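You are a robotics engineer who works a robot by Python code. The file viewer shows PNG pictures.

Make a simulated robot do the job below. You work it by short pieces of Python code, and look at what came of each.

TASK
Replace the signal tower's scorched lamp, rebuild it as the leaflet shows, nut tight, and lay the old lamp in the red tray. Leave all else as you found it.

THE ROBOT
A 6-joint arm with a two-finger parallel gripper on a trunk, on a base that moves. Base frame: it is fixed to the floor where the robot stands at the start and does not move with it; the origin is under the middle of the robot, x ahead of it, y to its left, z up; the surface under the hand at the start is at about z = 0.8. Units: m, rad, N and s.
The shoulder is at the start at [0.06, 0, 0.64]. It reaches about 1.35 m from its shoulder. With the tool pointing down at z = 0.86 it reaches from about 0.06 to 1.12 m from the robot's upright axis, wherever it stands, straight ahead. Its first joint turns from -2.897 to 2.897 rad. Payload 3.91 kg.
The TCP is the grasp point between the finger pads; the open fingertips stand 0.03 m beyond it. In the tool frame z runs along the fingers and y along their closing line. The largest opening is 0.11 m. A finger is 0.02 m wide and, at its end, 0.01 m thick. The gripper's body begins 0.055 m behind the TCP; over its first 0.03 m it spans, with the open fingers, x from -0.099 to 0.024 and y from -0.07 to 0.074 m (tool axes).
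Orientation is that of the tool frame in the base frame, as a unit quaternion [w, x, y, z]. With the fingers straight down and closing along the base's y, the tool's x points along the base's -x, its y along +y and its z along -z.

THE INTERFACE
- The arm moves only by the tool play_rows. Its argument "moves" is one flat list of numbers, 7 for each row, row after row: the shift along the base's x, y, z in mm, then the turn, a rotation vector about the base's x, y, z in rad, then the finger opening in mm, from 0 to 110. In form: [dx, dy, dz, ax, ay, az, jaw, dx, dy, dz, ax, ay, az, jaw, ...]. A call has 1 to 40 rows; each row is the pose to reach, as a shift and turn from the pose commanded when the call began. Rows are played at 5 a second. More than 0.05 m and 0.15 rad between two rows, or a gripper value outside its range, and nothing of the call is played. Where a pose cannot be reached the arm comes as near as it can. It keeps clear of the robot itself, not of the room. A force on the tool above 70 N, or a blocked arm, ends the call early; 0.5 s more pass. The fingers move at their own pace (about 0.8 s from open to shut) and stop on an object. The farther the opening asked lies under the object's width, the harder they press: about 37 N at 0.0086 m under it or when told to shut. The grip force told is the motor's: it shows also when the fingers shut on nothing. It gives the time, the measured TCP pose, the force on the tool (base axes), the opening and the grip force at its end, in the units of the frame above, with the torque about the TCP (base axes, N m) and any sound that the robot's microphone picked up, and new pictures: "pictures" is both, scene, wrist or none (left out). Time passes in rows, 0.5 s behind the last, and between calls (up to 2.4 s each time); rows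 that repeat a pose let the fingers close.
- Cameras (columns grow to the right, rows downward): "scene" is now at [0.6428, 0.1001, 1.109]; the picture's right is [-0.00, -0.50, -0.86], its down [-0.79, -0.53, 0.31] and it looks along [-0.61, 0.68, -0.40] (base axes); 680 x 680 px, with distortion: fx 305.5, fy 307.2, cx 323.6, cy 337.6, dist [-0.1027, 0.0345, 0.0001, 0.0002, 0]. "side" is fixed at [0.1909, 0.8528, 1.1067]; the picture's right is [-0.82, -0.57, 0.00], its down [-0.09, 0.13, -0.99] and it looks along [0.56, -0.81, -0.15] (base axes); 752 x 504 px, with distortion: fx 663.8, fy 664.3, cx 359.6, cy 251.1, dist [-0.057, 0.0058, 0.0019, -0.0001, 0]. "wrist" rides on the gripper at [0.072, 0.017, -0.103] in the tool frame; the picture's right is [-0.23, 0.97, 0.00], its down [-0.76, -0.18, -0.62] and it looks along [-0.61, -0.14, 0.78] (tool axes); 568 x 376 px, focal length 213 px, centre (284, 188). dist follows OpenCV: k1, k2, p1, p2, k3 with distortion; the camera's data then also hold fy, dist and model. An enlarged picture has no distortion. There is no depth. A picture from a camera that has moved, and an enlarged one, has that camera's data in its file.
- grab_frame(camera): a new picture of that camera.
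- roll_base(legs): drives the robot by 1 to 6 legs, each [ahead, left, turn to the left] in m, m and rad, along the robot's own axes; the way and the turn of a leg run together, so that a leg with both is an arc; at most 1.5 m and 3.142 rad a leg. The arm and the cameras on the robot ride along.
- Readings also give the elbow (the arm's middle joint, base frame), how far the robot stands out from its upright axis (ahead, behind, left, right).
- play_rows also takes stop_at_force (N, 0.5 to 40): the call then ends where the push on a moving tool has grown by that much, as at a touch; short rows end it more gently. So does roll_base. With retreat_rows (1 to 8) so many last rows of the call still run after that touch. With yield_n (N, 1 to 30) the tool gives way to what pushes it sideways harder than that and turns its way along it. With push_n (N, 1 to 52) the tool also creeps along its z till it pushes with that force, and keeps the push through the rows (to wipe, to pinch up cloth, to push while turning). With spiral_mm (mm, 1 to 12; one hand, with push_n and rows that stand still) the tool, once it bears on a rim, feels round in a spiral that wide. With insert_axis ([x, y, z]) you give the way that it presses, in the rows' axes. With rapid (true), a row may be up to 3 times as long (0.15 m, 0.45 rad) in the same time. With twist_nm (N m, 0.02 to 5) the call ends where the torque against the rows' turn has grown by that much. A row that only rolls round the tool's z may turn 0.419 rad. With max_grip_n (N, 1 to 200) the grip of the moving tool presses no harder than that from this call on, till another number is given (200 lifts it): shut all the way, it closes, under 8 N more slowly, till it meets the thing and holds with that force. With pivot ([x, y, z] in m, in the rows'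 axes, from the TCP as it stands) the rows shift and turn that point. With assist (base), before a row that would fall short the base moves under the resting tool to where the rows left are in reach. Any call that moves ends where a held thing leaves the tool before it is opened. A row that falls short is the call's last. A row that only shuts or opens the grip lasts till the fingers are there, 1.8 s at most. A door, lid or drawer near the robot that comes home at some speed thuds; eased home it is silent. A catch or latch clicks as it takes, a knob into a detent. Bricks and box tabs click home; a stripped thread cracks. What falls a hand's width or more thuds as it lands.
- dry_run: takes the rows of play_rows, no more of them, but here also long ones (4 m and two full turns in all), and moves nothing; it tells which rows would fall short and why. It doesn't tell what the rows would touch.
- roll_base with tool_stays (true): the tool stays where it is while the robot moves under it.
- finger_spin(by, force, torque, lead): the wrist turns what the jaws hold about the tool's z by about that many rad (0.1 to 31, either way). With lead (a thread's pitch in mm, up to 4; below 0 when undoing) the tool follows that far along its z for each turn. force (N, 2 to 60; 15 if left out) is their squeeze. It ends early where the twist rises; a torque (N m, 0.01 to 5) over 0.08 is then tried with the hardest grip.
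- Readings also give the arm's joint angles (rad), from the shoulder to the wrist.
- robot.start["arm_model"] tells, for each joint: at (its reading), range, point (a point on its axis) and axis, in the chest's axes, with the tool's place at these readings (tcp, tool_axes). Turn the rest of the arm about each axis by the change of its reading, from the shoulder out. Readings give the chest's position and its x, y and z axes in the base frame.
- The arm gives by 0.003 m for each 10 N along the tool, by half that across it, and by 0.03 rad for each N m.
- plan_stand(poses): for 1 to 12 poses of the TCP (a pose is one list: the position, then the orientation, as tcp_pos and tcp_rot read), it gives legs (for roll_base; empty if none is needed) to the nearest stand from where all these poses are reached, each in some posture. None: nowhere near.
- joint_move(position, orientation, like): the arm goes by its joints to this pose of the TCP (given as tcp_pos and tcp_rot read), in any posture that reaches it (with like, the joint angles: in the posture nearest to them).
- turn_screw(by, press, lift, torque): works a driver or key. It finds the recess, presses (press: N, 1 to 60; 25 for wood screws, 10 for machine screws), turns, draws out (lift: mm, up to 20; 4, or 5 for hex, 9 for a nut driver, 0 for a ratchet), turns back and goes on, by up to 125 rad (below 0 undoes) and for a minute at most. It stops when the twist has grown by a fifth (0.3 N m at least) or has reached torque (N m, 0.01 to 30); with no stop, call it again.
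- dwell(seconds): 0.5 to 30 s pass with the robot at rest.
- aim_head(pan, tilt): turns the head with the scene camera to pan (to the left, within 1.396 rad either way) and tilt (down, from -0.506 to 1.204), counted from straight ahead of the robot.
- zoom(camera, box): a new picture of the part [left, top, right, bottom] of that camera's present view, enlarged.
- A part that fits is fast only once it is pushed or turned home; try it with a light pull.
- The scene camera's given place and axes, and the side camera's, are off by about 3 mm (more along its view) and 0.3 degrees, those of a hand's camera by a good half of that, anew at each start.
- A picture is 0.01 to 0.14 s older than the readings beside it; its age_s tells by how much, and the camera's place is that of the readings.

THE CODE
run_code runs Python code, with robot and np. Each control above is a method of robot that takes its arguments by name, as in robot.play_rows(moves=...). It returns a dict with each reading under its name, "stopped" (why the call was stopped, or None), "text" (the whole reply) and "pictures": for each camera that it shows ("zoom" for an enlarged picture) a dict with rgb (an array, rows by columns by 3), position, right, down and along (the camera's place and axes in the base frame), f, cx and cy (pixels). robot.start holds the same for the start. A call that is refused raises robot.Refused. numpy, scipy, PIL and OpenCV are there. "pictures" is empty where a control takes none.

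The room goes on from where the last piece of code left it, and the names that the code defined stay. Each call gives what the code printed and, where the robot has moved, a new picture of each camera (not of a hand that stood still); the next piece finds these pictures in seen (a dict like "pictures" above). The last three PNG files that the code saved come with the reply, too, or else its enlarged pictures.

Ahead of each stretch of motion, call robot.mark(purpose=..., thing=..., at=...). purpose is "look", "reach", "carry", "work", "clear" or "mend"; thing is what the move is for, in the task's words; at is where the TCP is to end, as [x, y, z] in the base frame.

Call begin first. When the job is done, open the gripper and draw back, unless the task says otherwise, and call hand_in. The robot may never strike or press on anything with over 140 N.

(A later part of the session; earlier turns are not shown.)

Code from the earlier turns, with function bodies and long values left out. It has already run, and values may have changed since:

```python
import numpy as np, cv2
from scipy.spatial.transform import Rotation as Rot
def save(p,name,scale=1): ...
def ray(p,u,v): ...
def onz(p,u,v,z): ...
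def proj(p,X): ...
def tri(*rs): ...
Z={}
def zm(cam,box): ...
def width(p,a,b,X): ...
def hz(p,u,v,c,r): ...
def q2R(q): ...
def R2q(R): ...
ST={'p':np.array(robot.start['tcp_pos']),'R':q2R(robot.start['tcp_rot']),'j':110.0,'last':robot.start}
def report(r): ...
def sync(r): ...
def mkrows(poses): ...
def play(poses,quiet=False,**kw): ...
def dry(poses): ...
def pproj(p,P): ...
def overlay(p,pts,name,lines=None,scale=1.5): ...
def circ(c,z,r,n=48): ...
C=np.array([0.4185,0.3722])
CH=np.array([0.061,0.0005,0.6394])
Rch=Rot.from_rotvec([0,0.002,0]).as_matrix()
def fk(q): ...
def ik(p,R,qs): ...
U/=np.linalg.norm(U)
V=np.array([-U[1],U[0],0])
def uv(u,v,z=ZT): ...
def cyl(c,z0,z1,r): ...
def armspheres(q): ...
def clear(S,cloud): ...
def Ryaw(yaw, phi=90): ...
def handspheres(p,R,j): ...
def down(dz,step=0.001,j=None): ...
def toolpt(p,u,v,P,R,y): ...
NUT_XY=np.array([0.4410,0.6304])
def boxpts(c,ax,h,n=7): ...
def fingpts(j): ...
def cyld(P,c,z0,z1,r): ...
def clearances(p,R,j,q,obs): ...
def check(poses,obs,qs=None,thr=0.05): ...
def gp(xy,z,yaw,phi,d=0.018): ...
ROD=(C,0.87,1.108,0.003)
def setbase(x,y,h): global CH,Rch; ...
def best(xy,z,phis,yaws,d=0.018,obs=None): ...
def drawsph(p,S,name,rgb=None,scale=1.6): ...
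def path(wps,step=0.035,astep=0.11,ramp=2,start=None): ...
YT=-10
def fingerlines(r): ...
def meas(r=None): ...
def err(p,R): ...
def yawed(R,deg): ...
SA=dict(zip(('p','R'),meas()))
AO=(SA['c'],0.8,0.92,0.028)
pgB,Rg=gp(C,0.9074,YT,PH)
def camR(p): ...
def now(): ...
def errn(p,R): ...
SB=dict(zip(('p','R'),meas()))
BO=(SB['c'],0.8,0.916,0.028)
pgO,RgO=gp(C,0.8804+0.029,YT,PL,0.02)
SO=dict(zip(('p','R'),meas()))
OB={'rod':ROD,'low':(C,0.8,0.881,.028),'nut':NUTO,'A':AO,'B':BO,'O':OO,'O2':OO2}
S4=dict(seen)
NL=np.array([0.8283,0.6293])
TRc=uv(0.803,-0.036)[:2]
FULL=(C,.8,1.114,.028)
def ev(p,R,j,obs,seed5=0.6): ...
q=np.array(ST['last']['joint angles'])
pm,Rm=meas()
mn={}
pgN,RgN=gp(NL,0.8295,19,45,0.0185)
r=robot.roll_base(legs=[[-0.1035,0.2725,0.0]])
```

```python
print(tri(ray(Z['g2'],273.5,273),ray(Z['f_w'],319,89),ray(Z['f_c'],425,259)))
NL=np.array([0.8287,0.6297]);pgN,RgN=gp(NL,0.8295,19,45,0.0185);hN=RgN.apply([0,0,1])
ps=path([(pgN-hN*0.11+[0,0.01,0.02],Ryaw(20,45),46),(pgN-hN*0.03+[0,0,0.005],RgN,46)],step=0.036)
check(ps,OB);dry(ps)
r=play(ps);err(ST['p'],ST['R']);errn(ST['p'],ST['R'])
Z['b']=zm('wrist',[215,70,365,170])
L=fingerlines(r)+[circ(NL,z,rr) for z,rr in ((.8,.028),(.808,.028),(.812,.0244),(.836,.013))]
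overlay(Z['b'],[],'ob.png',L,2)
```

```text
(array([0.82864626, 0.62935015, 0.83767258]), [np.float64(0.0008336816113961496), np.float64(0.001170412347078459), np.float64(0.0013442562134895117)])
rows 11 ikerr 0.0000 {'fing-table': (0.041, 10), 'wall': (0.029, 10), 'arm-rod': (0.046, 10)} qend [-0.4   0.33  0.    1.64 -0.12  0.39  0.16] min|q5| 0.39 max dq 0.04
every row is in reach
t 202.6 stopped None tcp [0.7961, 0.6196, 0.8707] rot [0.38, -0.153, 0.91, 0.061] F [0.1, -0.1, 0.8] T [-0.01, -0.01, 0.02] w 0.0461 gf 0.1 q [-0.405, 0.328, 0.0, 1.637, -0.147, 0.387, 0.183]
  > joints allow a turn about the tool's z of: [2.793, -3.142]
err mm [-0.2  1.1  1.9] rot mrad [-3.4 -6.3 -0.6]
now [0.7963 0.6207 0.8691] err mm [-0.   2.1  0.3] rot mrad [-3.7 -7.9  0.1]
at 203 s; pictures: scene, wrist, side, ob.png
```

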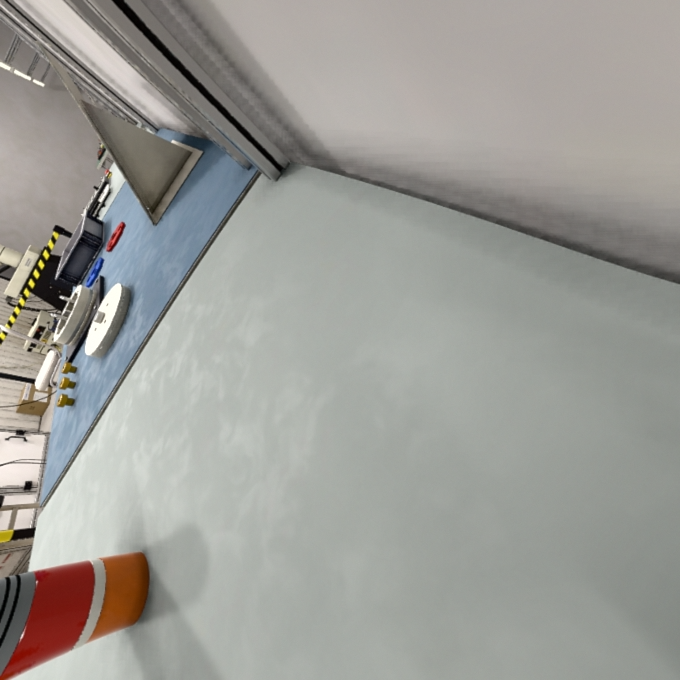

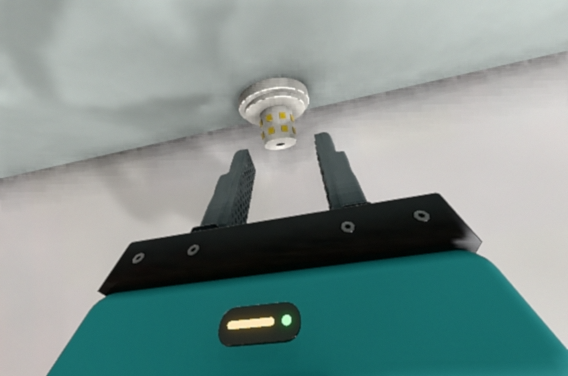

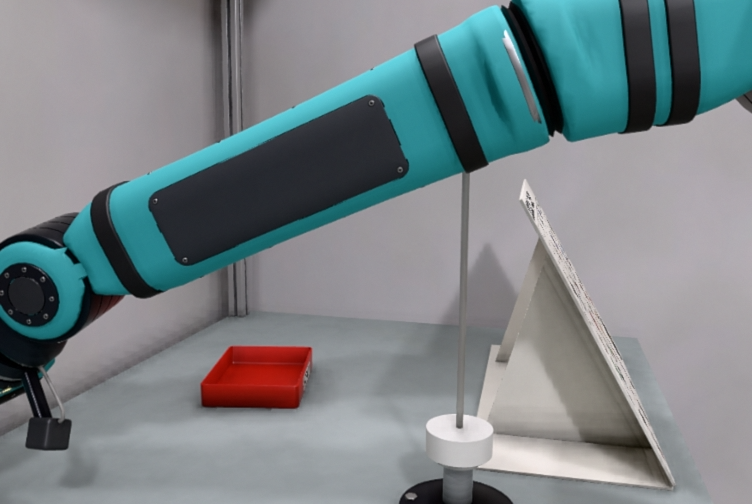

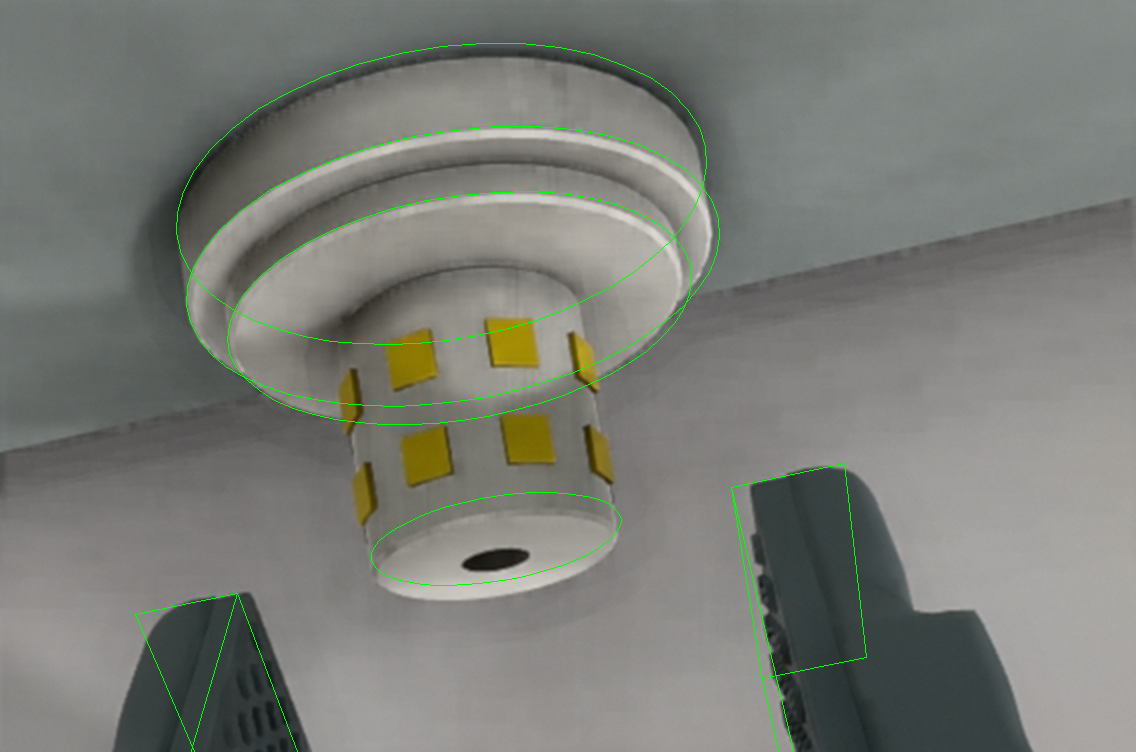

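```python
ST['p']=np.array([0.7962,0.6202,0.8699]);ST['R']=Rot.from_rotvec([-0.003,-0.006,0])*ST['R']
r=play(path([(pgN-V*0.0005,RgN,40)],step=0.005,ramp=1),stop_at_force=4);err(pgN,RgN);errn(pgN,RgN)
Z['b']=zm('wrist',[220,90,360,183])
```

```text
t 204.7 stopped None tcp [0.8169, 0.6246, 0.841] rot [0.378, -0.152, 0.911, 0.063] F [0.8, 0.4, 0.5] T [0.02, 0.03, -0.03] w 0.0402 gf 0.0 q [-0.398, 0.377, 0.0, 1.618, -0.134, 0.361, 0.171]
  > joints allow a turn about the tool's z of: [2.793, -3.142]
err mm [ 0.6 -0.8 -1.6] rot mrad [ 0.3 -1.2 -1. ]
now [0.8184 0.6244 0.8417] err mm [ 2.1 -1.  -0.9] rot mrad [ 0.  -2.3  0.1]
at 205 s; pictures: scene, wrist, side, 184_zoom.png
```

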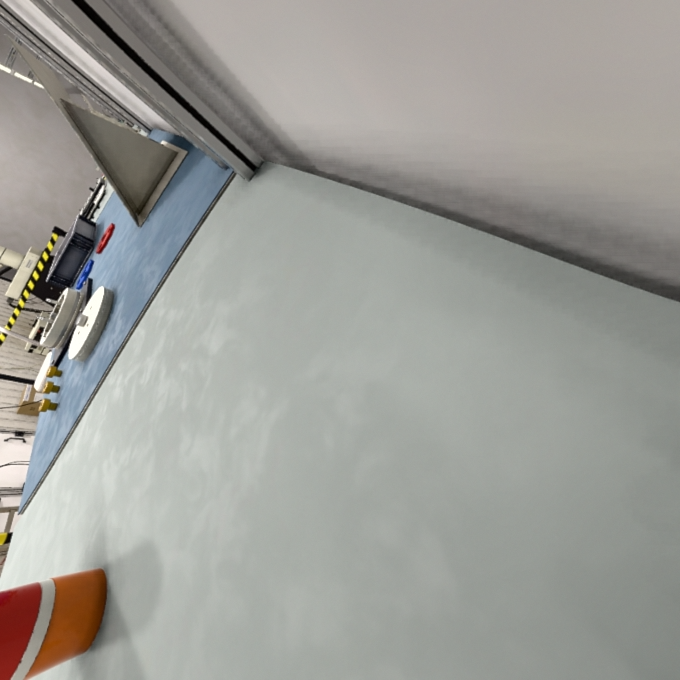

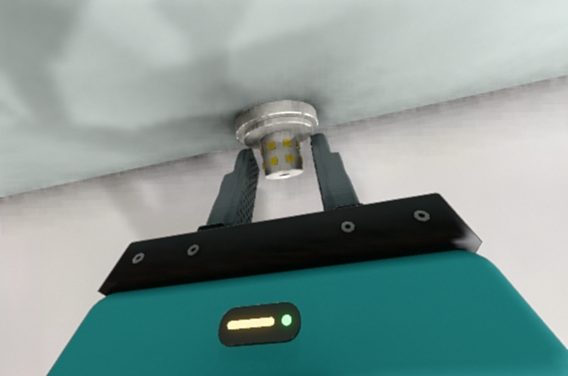

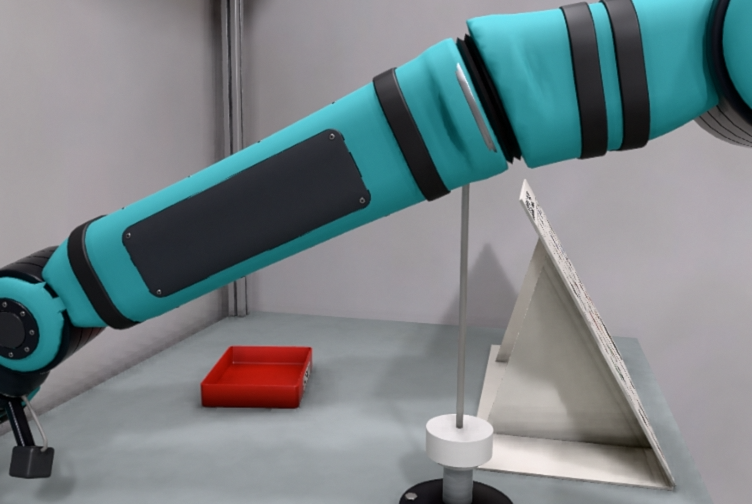

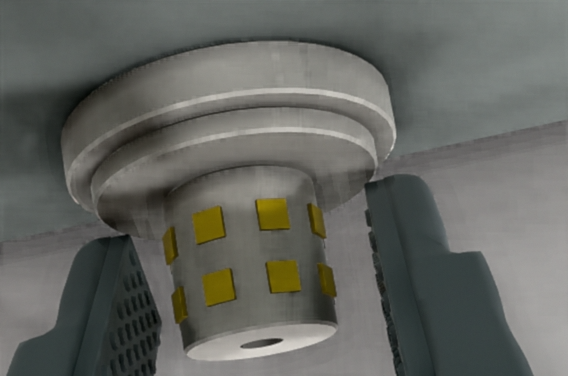

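```python
r=play([(ST['p'],ST['R'],0)],max_grip_n=30)
a=zm('wrist',[220,90,360,183])
r=play(path([(ST['p']-U*0.006+[0,0,0.012],None,0)],step=0.005,ramp=1))
b=zm('wrist',[220,90,360,183])
r=robot.dwell(seconds=2);report(r)
c=zm('wrist',[220,90,360,183])
def shift(a,b,box):
    x0,y0,x1,y1=box
    A=cv2.cvtColor(a['rgb'],cv2.COLOR_RGB2HSV)[...,1].astype(np.float32);B=cv2.cvtColor(b['rgb'],cv2.COLOR_RGB2HSV)[...,1].astype(np.float32)
    return np.round(cv2.phaseCorrelate(A[y0:y1,x0:x1].copy(),B[y0:y1,x0:x1].copy(),cv2.createHanningWindow((x1-x0,y1-y0),cv2.CV_32F))[0],2)
print(shift(a,b,(170,170,330,330)),shift(b,c,(170,170,330,330)))
Z['N_w1']=c
```

```text
t 205.7 stopped None tcp [0.8174, 0.6242, 0.8413] rot [0.376, -0.153, 0.912, 0.062] F [-0.8, -0.7, -0.7] T [0.0, 0.03, 0.01] w 0.0239 gf 26.4 q [-0.398, 0.377, 0.0, 1.616, -0.133, 0.365, 0.169]
  > mean force: [-0.09, 0.04, 0.07]
  > joints allow a turn about the tool's z of: [2.793, -3.142]
t 206.9 stopped None tcp [0.8116, 0.6233, 0.8541] rot [0.376, -0.153, 0.912, 0.062] F [0.2, -0.2, -0.7] T [-0.01, -0.05, 0.0] w 0.0239 gf 26.7 q [-0.4, 0.361, 0.0, 1.618, -0.131, 0.38, 0.166]
  > joints allow a turn about the tool's z of: [2.793, -3.142]
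t 208.9 stopped None tcp [0.8117, 0.6234, 0.8541] rot [0.376, -0.153, 0.912, 0.062] F [-0.2, 0.6, 0.5] T [-0.04, 0.02, -0.03] w 0.0237 gf 26.3 q [-0.4, 0.361, 0.0, 1.618, -0.131, 0.38, 0.166]
  > mean force: [-0.05, 0.1, -0.33]
[-0.02  0.04] [-0.07  0.02]
at 209 s; pictures: scene, wrist, side, 187_zoom.png, 189_zoom.png, 191_zoom.png
```

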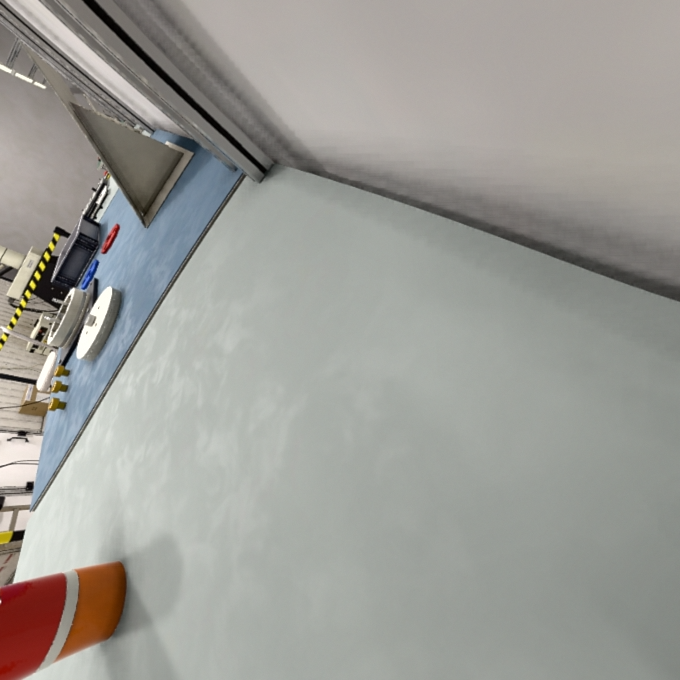

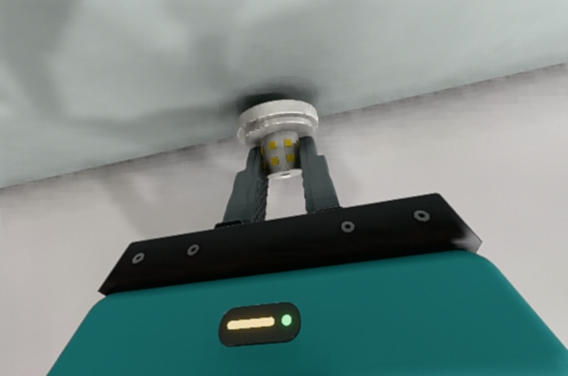

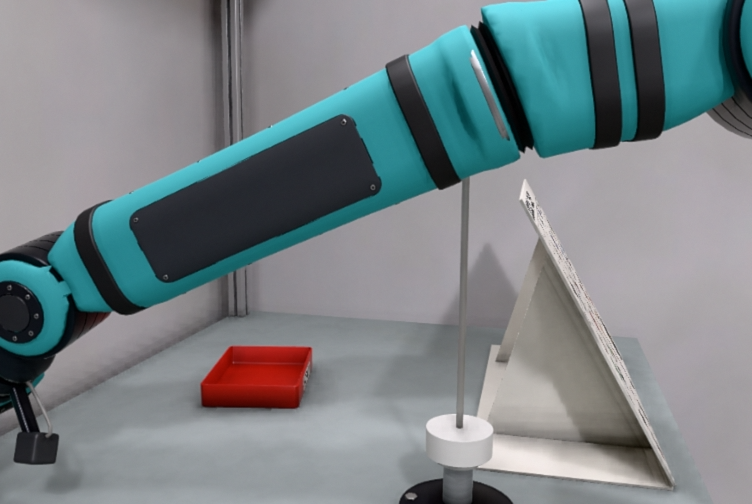

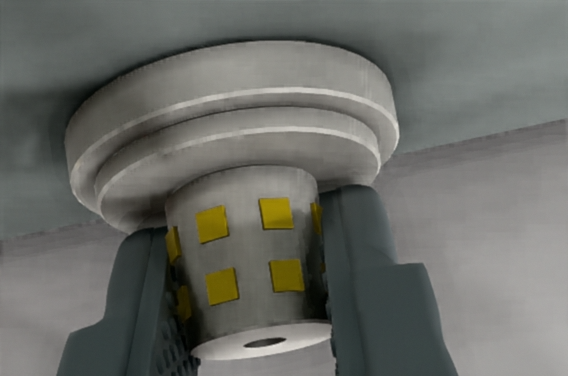

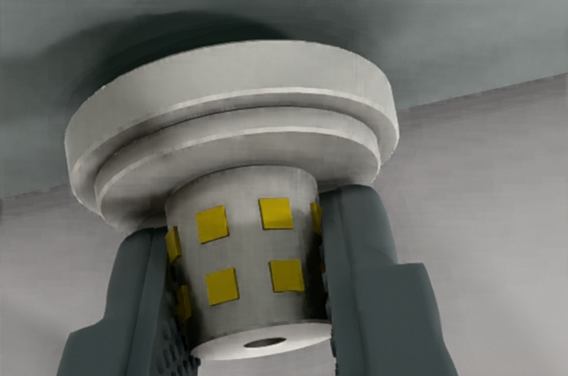

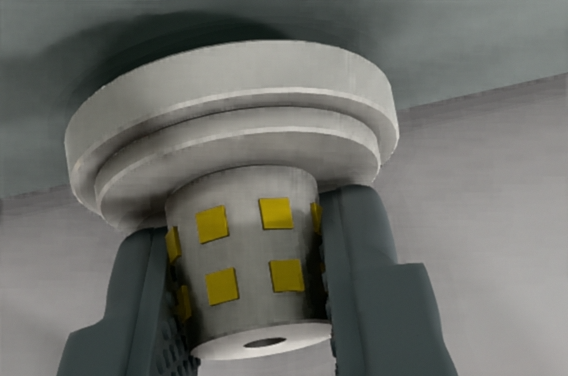

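```python
hh=np.array([np.cos(np.radians(YT)),np.sin(np.radians(YT)),0])
top=np.array([0.4046,0.3742,1.1567])+hh*0.0033
robot.mark(purpose='carry',thing='new lamp',at=(pgO+hh*0.003).tolist())
p=ST['p']
ps=path([(p-U*0.05+[0,0,0.05],None,0),([0.64,0.55,1.04],Ryaw(12,45),0),([0.50,0.455,1.165],Ryaw(0,45),0),(top+[0.012,0.012,0.018],Ryaw(-9,45),0),(top,RgO,0)],step=0.024,ramp=4)
check(ps,OB)
r=play(ps);err(top,RgO);errn(top,RgO)
Z['a']=zm('side',[405,100,530,184]);Z['b']=zm('wrist',[220,90,360,183]);Z['c']=zm('wrist',[215,30,335,130])
print(shift(Z['N_w1'],Z['b'],(170,170,330,330)))
```

```text
rows 30 ikerr 0.0000 {'fing-table': (0.03, 0), 'wall': (0.017, 0), 'arm-rod': (0.044, 0), 'fing-rod': (0.02, 29)} qend [-0.38 -0.44  0.    1.9  -0.45  1.02  0.66] min|q5| 0.38 max dq 0.04
t 211.2 stopped stopped in row 10: the held thing left the tool; the commanded pose is now the measured one tcp [0.7205, 0.5884, 0.9514] rot [0.377, -0.131, 0.915, 0.054] F [-0.2, -1.1, -0.7] T [0.0, 0.02, 0.0] w 0.0 gf 29.2 q [-0.415, 0.161, 0.0, 1.71, -0.195, 0.496, 0.264]
  > joints allow a turn about the tool's z of: [2.618, -3.142]
  > stopped in row 10: the held thing left the tool; the commanded pose is now the measured one
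err mm [ 312.7  214.8 -205.3] rot mrad [-2.00e-01  3.80e+00  4.59e+02]
now [0.7205 0.5898 0.9514] err mm [ 312.6  216.1 -205.3] rot mrad [ -0.9  -0.  459.2]
[-77.13 -25.75]
at 211 s; pictures: scene, wrist, side, 195_zoom.png, 196_zoom.png, 197_zoom.png
```

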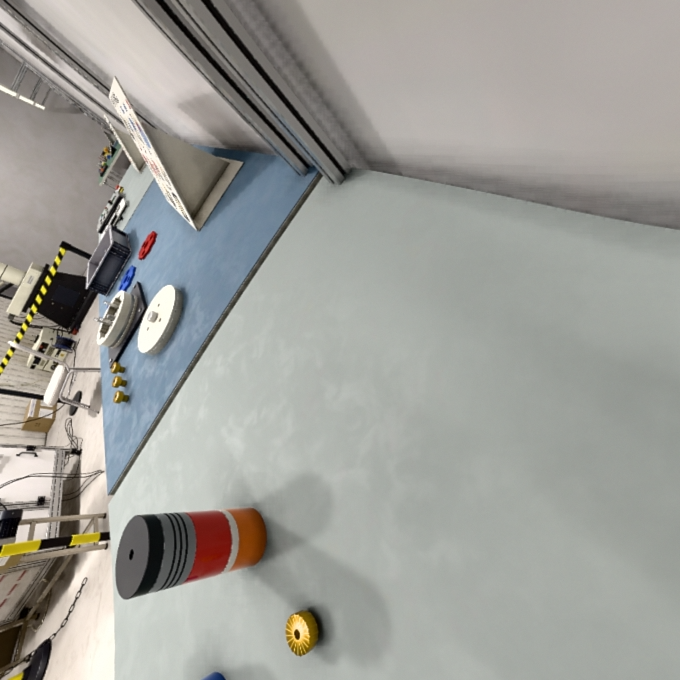

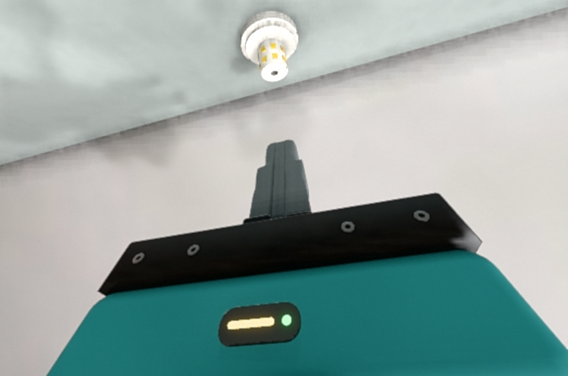

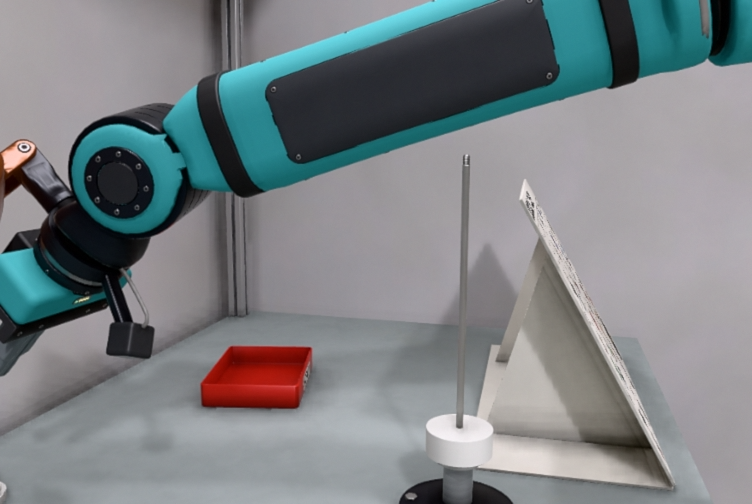

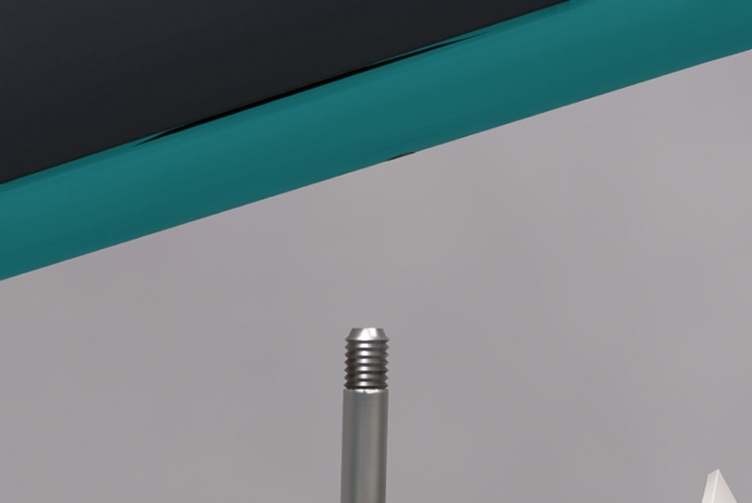

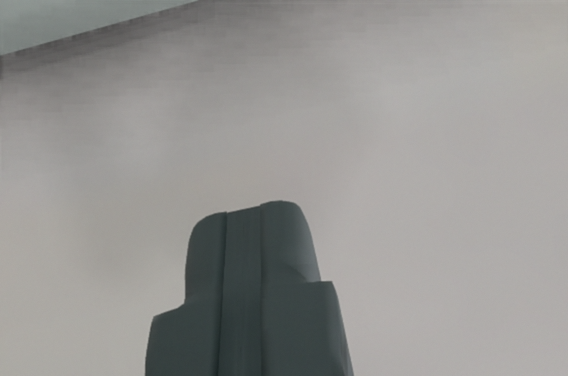

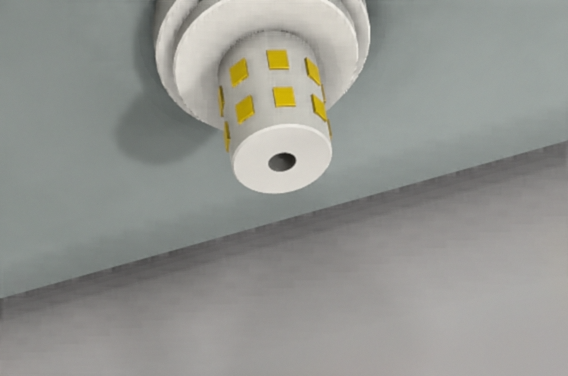

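```python
print(ST['last']['text'])
for z in (0.836,0.838): X=onz(Z['c'],282,161.5,z);print(X,X@U,X@V,np.linalg.norm(X[:2]-C))
Z['d']=zm('wrist',[222,0,318,90])
for i,(p_,R_,j_) in enumerate(ps[:12]): print(i+1,p_.round(3),round(p_@U,3),j_)
```

```text
time: 211.2
tcp_pos: [0.7205, 0.5884, 0.9514]
tcp_rot: [0.377, -0.131, 0.915, 0.054]
contact_force: [-0.2, -1.1, -0.7]
ft_torque: [0.0, 0.02, 0.0]
gripper_width: 0.0
grip_force: 29.2
joint angles: [-0.415, 0.161, 0.0, 1.71, -0.195, 0.496, 0.264]
elbow: [0.084, 0.3301, 1.2204]
joints allow a turn about the tool's z of: [2.618, -3.142]
robot x, y, heading: [-0.1042, 0.2741, -0.002]
stands out: [0.852, 0.305, 0.399, 0.305]
chest position: [-0.0397, 0.2762, 0.6387]
chest axes: [[1.0, -0.0012, -0.0043], [0.0012, 1.0, -0.0014], [0.0043, 0.0014, 1.0]]
head pan, tilt: [1.044, 0.66]
stopped in row 10: the held thing left the tool; the commanded pose is now the measured one
[0.78529836 0.60783627 0.836     ] 0.9418906644871392 0.31464331866697104 0.435965006491255
[0.78255308 0.60731621 0.838     ] 0.939127556214442 0.3150583129019794 0.43337544906040437
1 [0.808 0.622 0.858] 0.968 0.0
2 [0.801 0.62  0.865] 0.961 0.0
3 [0.792 0.617 0.874] 0.951 0.0
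4 [0.779 0.612 0.888] 0.938 0.0
5 [0.764 0.607 0.904] 0.921 0.0
6 [0.749 0.601 0.921] 0.905 0.0
7 [0.734 0.594 0.938] 0.889 0.0
8 [0.719 0.588 0.955] 0.873 0.0
9 [0.704 0.582 0.971] 0.856 0.0
10 [0.689 0.575 0.988] 0.84 0.0
11 [0.674 0.568 1.005] 0.824 0.0
12 [0.659 0.56  1.021] 0.807 0.0
at 211 s; pictures: 199_zoom.png
```

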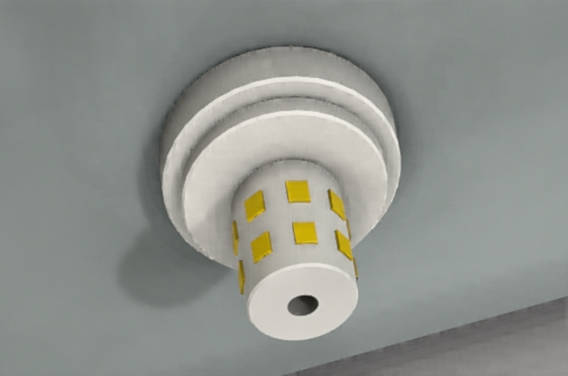

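```python
NL=np.array([0.7828,0.6074]);pgN,RgN=gp(NL,0.8295,17,45,0.0175);hN=RgN.apply([0,0,1])
robot.mark(purpose='mend',thing='new lamp',at=pgN.tolist())
ST['j']=0
ps=path([(pgN-hN*0.06+[0,0,0.015],RgN,46),(pgN-hN*0.03+[0,0,0.005],RgN,46)],step=0.02)
check(ps,OB)
r=play(ps);err(ST['p'],ST['R']);pn,Rn=errn(ST['p'],ST['R'])
Z['b']=zm('wrist',[215,70,365,170])
L=fingerlines(r)+[circ(NL,z,rr) for z,rr in ((.8,.028),(.808,.028),(.812,.0244),(.838,.013))]
overlay(Z['b'],[],'ob.png',L,2)
```

```text
rows 7 ikerr 0.0000 {'fing-table': (0.04, 6), 'arm-rod': (0.045, 6)} qend [-0.4   0.26  0.    1.75 -0.21  0.36  0.27] min|q5| 0.36 max dq 0.03
t 213.1 stopped None tcp [0.7487, 0.5975, 0.868] rot [0.382, -0.136, 0.912, 0.057] F [0.3, -0.7, -0.3] T [0.01, 0.01, 0.01] w 0.0462 gf 0.1 q [-0.407, 0.248, 0.0, 1.758, -0.232, 0.353, 0.297]
  > joints allow a turn about the tool's z of: [2.618, -3.316]
err mm [-2.  -0.1 -0.1] rot mrad [ 2.4 -7.6 -0.6]
now [0.7503 0.598  0.8685] err mm [-0.4  0.4  0.4] rot mrad [ 2.8 -9.4 -0.8]
at 213 s; pictures: scene, wrist, side, ob.png
```

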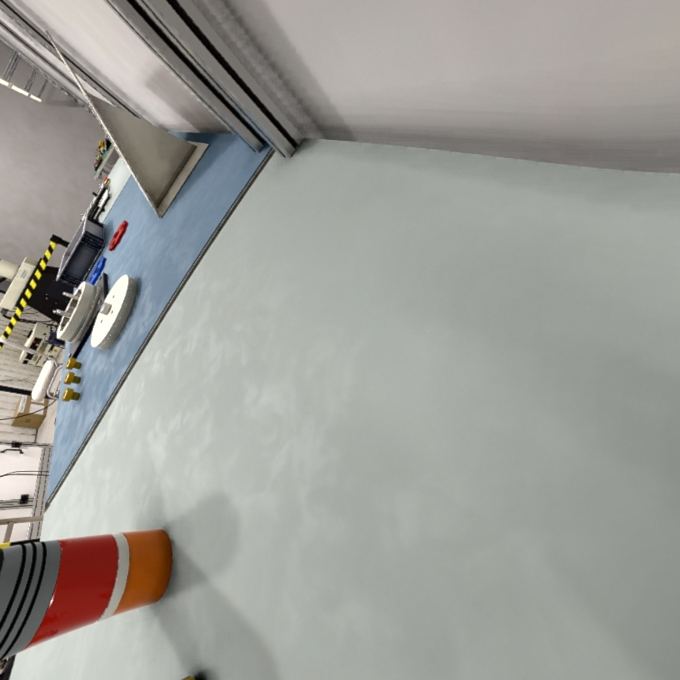

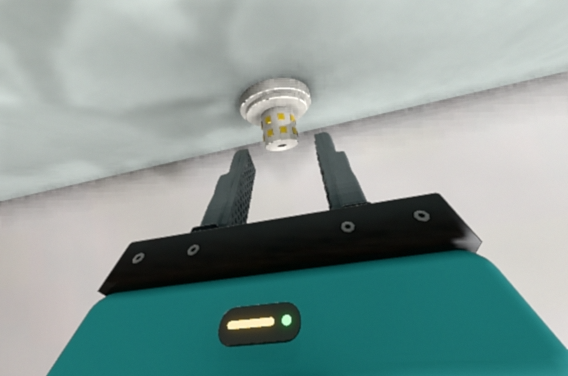

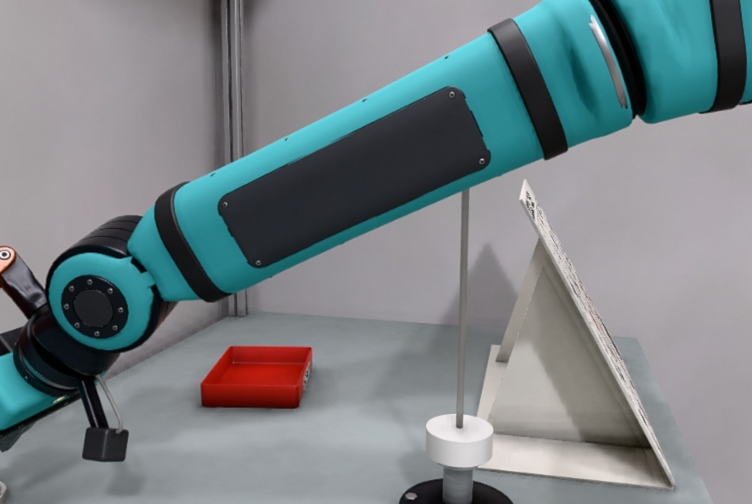

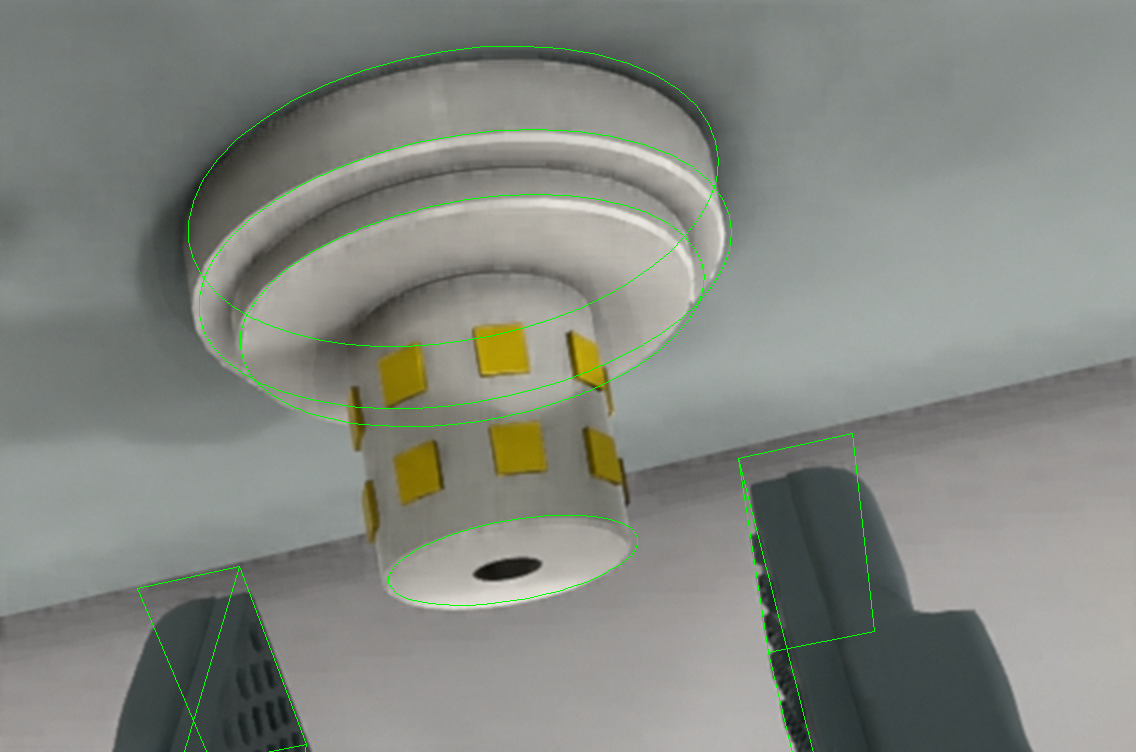

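```python
ST['R']=Rot.from_rotvec([0.002,-0.006,0])*ST['R']
r=play(path([(pgN,RgN,40)],step=0.005,ramp=1),stop_at_force=4);err(pgN,RgN);errn(pgN,RgN)
r=play([(ST['p'],ST['R'],0)],max_grip_n=30)
GN=dict(zip(('p','R'),meas()))
a=zm('wrist',[220,90,360,183])
robot.mark(purpose='carry',thing='new lamp',at=(pgO+hh*0.003).tolist())
p=ST['p']
ps=path([(p-U*0.012+[0,0,0.009],None,0),(p-U*0.12+[0,0,0.012],None,0)],step=0.005,ramp=1)
check(ps[::4]+ps[-1:],OB)
r=play(ps,stop_at_force=5)
b=zm('wrist',[220,90,360,183]);print(shift(a,b,(170,170,330,330)));Z['N_w1']=b
```

```text
t 215.4 stopped None tcp [0.769, 0.6036, 0.8424] rot [0.377, -0.135, 0.915, 0.057] F [0.7, -0.2, -0.4] T [-0.01, -0.01, 0.01] w 0.0404 gf 0.0 q [-0.403, 0.298, 0.0, 1.733, -0.225, 0.335, 0.29]
  > joints allow a turn about the tool's z of: [2.618, -3.316]
err mm [-2.  -0.2  0.5] rot mrad [ 1.4  4.  -2.7]
now [0.7696 0.604  0.8415] err mm [-1.3  0.2 -0.4] rot mrad [ 2.5  3.  -3. ]
t 216.6 stopped None tcp [0.7687, 0.6039, 0.8428] rot [0.379, -0.137, 0.914, 0.055] F [-0.1, -0.5, 2.5] T [0.0, -0.06, 0.0] w 0.0235 gf 29.3 q [-0.405, 0.298, 0.0, 1.733, -0.241, 0.333, 0.302]
  > mean force: [0.13, -0.05, 0.61]
  > joints allow a turn about the tool's z of: [2.618, -3.316]
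rows 8 ikerr 0.0000 {'fing-table': (0.015, 0), 'arm-rod': (0.043, 0)} qend [-0.41  0.11  0.    1.97 -0.28  0.29  0.36] min|q5| 0.29 max dq 0.04
t 222.4 stopped None tcp [0.6564, 0.5636, 0.8548] rot [0.379, -0.136, 0.914, 0.054] F [-0.1, -0.4, -0.9] T [0.0, 0.0, 0.0] w 0.0235 gf 28.7 q [-0.417, 0.105, 0.0, 1.969, -0.298, 0.3, 0.37]
  > joints allow a turn about the tool's z of: [2.618, -3.316]
[ 0.12 -0.01]
at 222 s; pictures: scene, wrist, side, 207_zoom.png, 209_zoom.png
```

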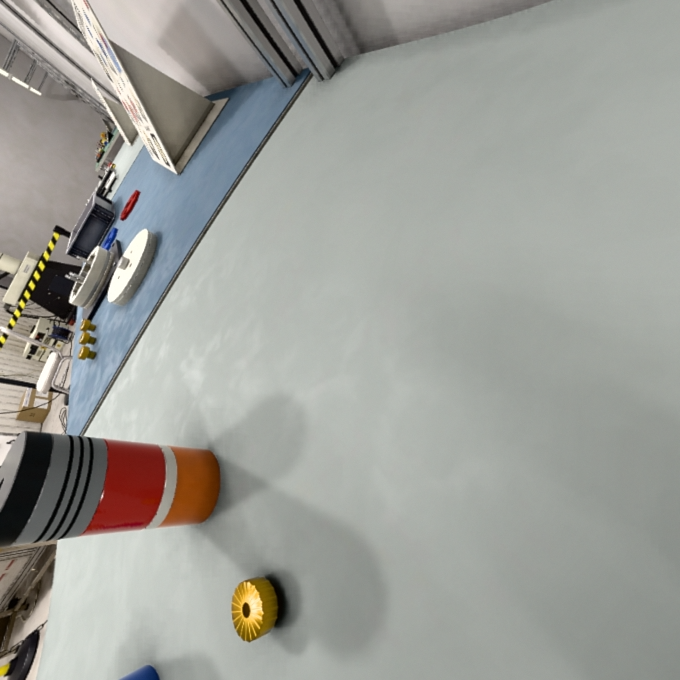

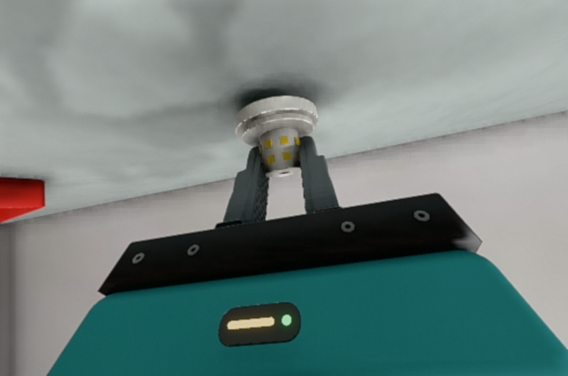

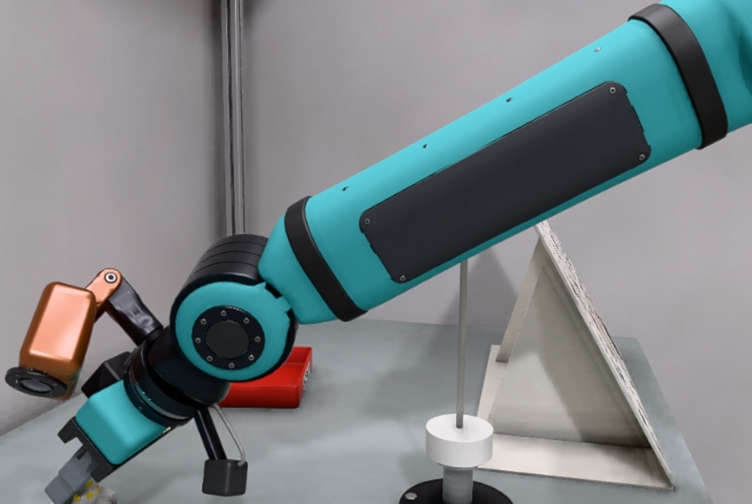

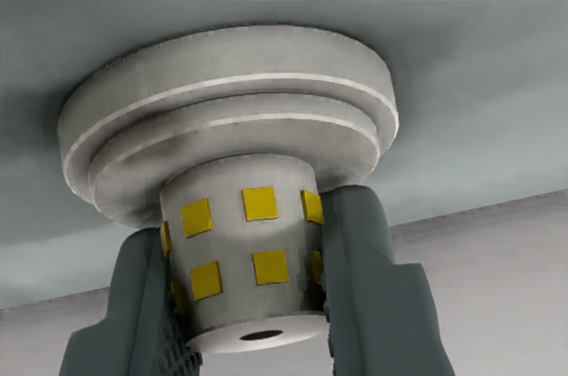

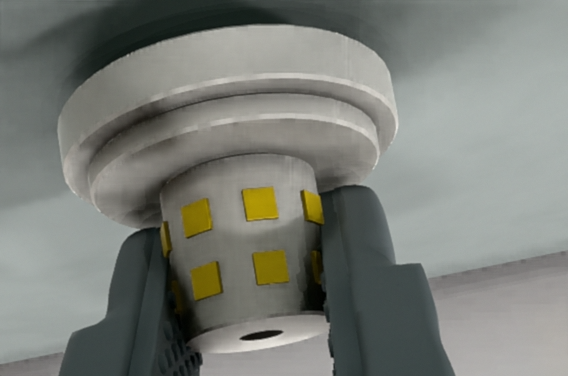

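```python
top=np.array([0.4046,0.3742,1.1575])+hh*0.0052
p=ST['p']
ps=path([(p+[0,0,0.12],None,0),([0.62,0.53,1.10],Ryaw(12,45),0),([0.50,0.44,1.175],Ryaw(-1,45),0),(top+[0.012,0.01,0.016],Ryaw(-9,45),0),(top,RgO,0)],step=0.015,ramp=4)
check(ps[::2]+ps[-1:],OB);print(len(ps))
r=play(ps);err(top,RgO);errn(top,RgO)
Z['a']=zm('side',[405,100,530,184]);Z['b']=zm('wrist',[220,90,360,183]);Z['c']=zm('wrist',[215,30,335,130])
print(shift(Z['N_w1'],Z['b'],(170,170,330,330)))
```

```text
rows 22 ikerr 0.0000 {'fing-table': (0.029, 0), 'arm-rod': (0.048, 0), 'fing-rod': (0.021, 20)} qend [-0.38 -0.43  0.    1.9  -0.45  1.02  0.66] min|q5| 0.30 max dq 0.05
41
t 232.5 stopped None tcp [0.4085, 0.3733, 1.1583] rot [0.38, 0.078, 0.921, -0.03] F [0.2, 0.3, -0.2] T [-0.03, -0.02, -0.02] w 0.0233 gf 28.5 q [-0.38, -0.433, 0.0, 1.892, -0.445, 1.025, 0.653]
  > joints allow a turn about the tool's z of: [2.269, -3.665]
err mm [-1.2  0.   0.8] rot mrad [4.5 2.4 7.2]
now [0.4096 0.3736 1.1569] err mm [-0.1  0.3 -0.6] rot mrad [1.6 0.3 4.6]
[ -1.92 -24.87]
at 232 s; pictures: scene, wrist, side, 214_zoom.png, 215_zoom.png, 216_zoom.png
```

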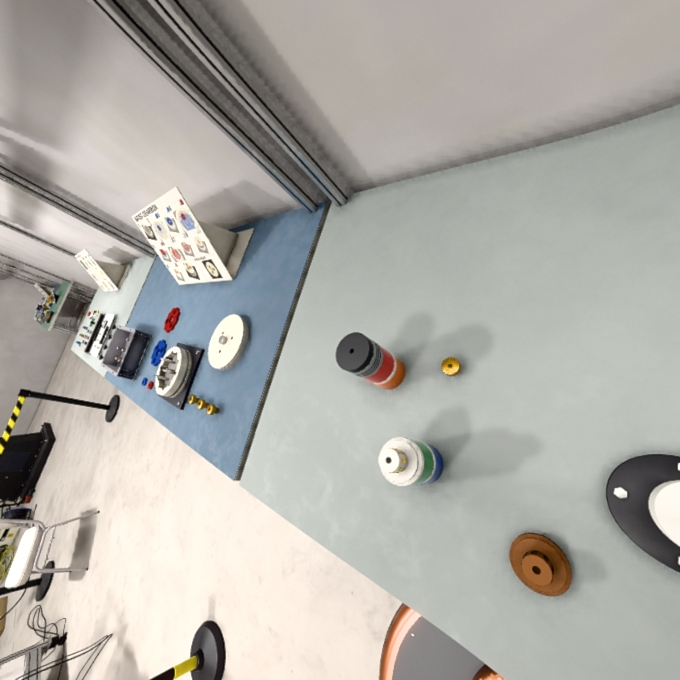

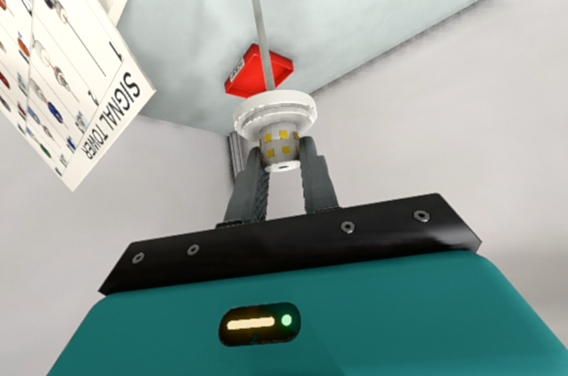

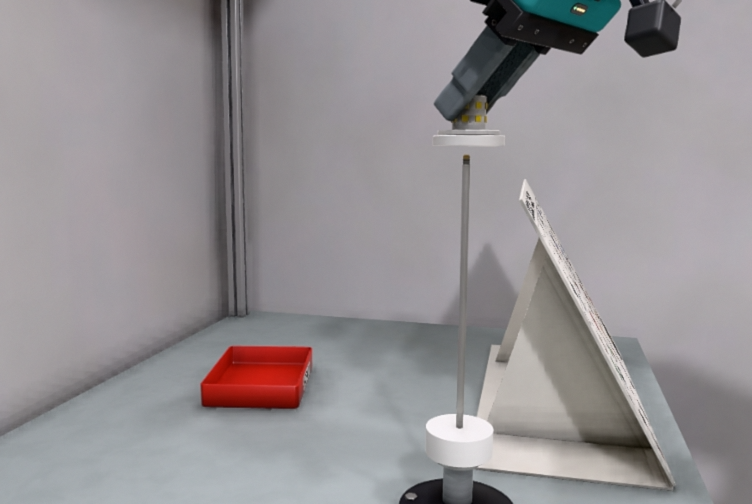

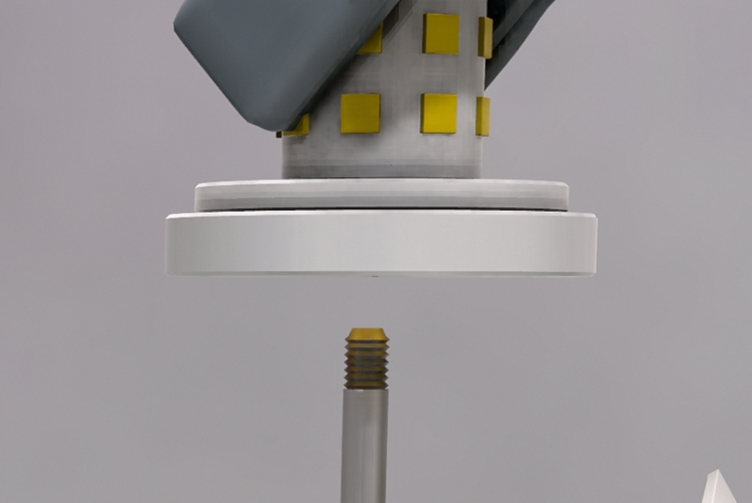

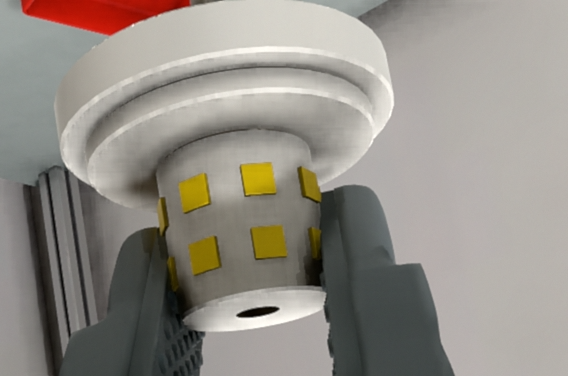

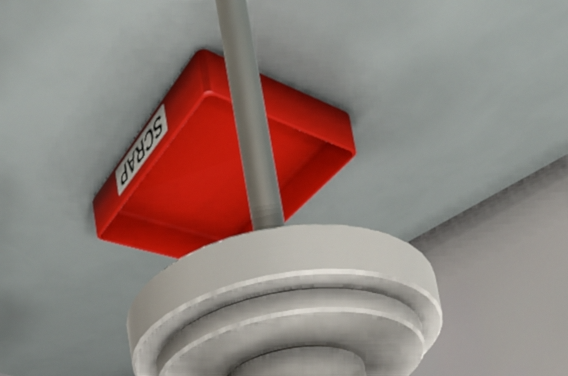

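```python
def planeoff(rodrays,rays,dist):
    n=np.cross(rodrays[0][1],rodrays[1][1]);n/=np.linalg.norm(n)
    m=np.mean([d for o,d in rays],0);m/=np.linalg.norm(m)
    return n,float(n@m*dist)
def rodedges(p,rows,u0,u1):
    g=cv2.GaussianBlur(p['rgb'].astype(np.float32),(0,0),0.8);out=[]
    for v in rows:
        gr=np.linalg.norm(np.gradient(g[v-1:v+2].mean(0),axis=0),axis=1)[u0:u1]
        idx=[i for i in range(1,len(gr)-1) if gr[i]>=gr[i-1] and gr[i]>gr[i+1] and gr[i]>0.25*gr.max()]
        out.append((v,[(i+u0,round(float(gr[i]))) for i in idx]))
    return out
print(rodedges(Z['c'],[5,100,150,200],200,300))
print(rodedges(Z['a'],[240,260],150,620),rodedges(Z['a'],[400,450,495],330,400))
save(Z['c'],'c.png',2);save(Z['b'],'b.png',2)
```

```text
[(5, [(216, 22), (246, 15)]), (100, [(231, 35), (264, 43)]), (150, [(239, 37), (272, 45)]), (200, [(247, 37), (281, 47)])]
[(240, [(167, 6), (594, 6), (597, 20)]), (260, [(167, 5), (593, 6), (596, 21)])] [(400, [(343, 30), (380, 11), (388, 34)]), (450, [(341, 30), (378, 12), (386, 33)]), (495, [(340, 29), (377, 12), (385, 37)])]
at 232 s; pictures: c.png, b.png
```

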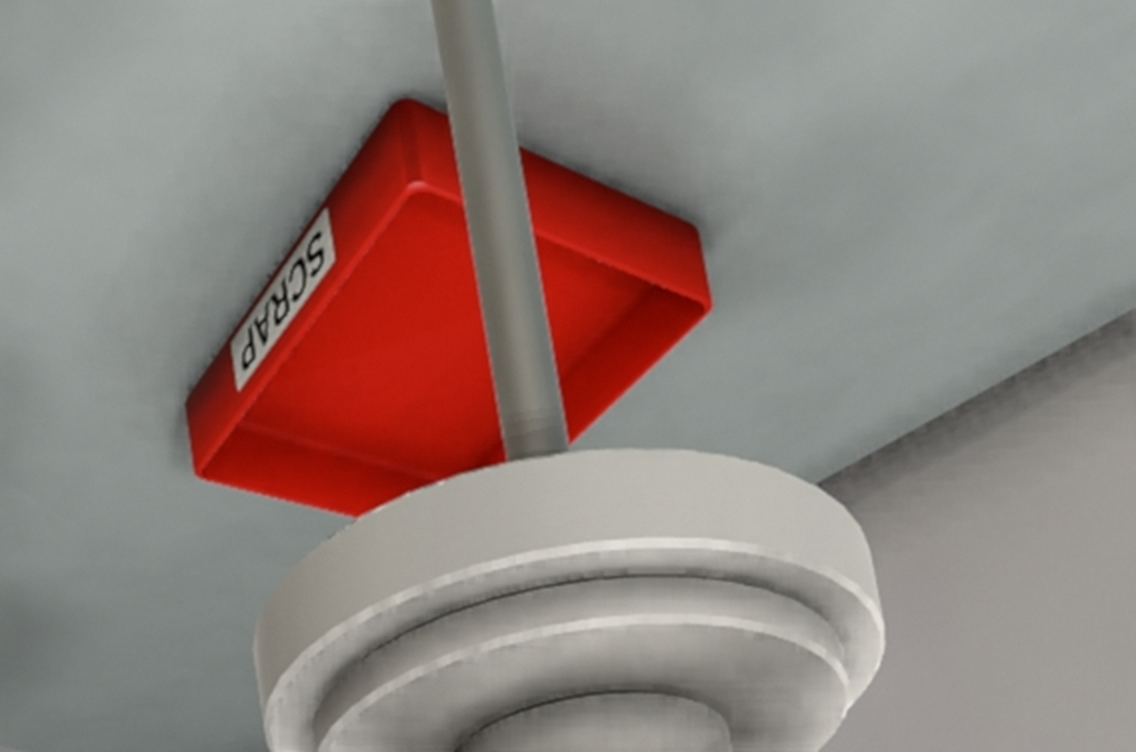

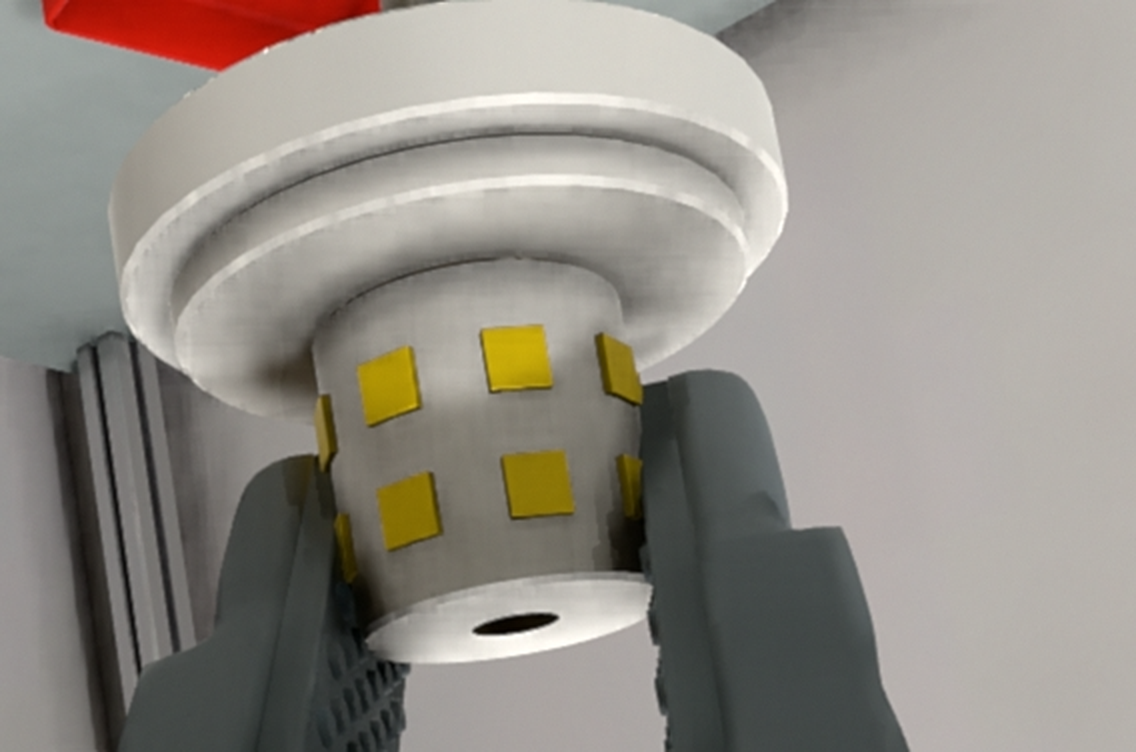

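```python
def solveoff(cons):
    A=np.array([n[:2] for n,d in cons]);b=np.array([d for n,d in cons]);return np.linalg.solve(A,b)
cw=planeoff([ray(Z['c'],231,5),ray(Z['c'],264,200)],[ray(Z['c'],128.5,338),ray(Z['c'],441.5,305)],0.142)
cw2=planeoff([ray(Z['c'],231,5),ray(Z['c'],264,200)],[ray(Z['b'],258,312)],0.133)
cs=planeoff([ray(Z['a'],365.5,400),ray(Z['a'],362.5,495)],[ray(Z['a'],165.5,250),ray(Z['a'],596.5,250)],0.531)
print(cw,cw2,cs,sep='\n');off=solveoff([cw,cs]);print('lamp minus rod, mm',off*1000, solveoff([cw2,cs])*1000)
```

```text
(array([-0.2922207 , -0.95634819,  0.00228184]), -9.471512234968875e-05)
(array([-0.2922207 , -0.95634819,  0.00228184]), 0.0001994219674645574)
(array([0.90169089, 0.43232267, 0.00711699]), -0.0011605335128151016)
lamp minus rod, mm [-1.5636231   0.57681727] [-1.39084772  0.21646146]
at 232 s; pictures: none, as the robot has not moved
```

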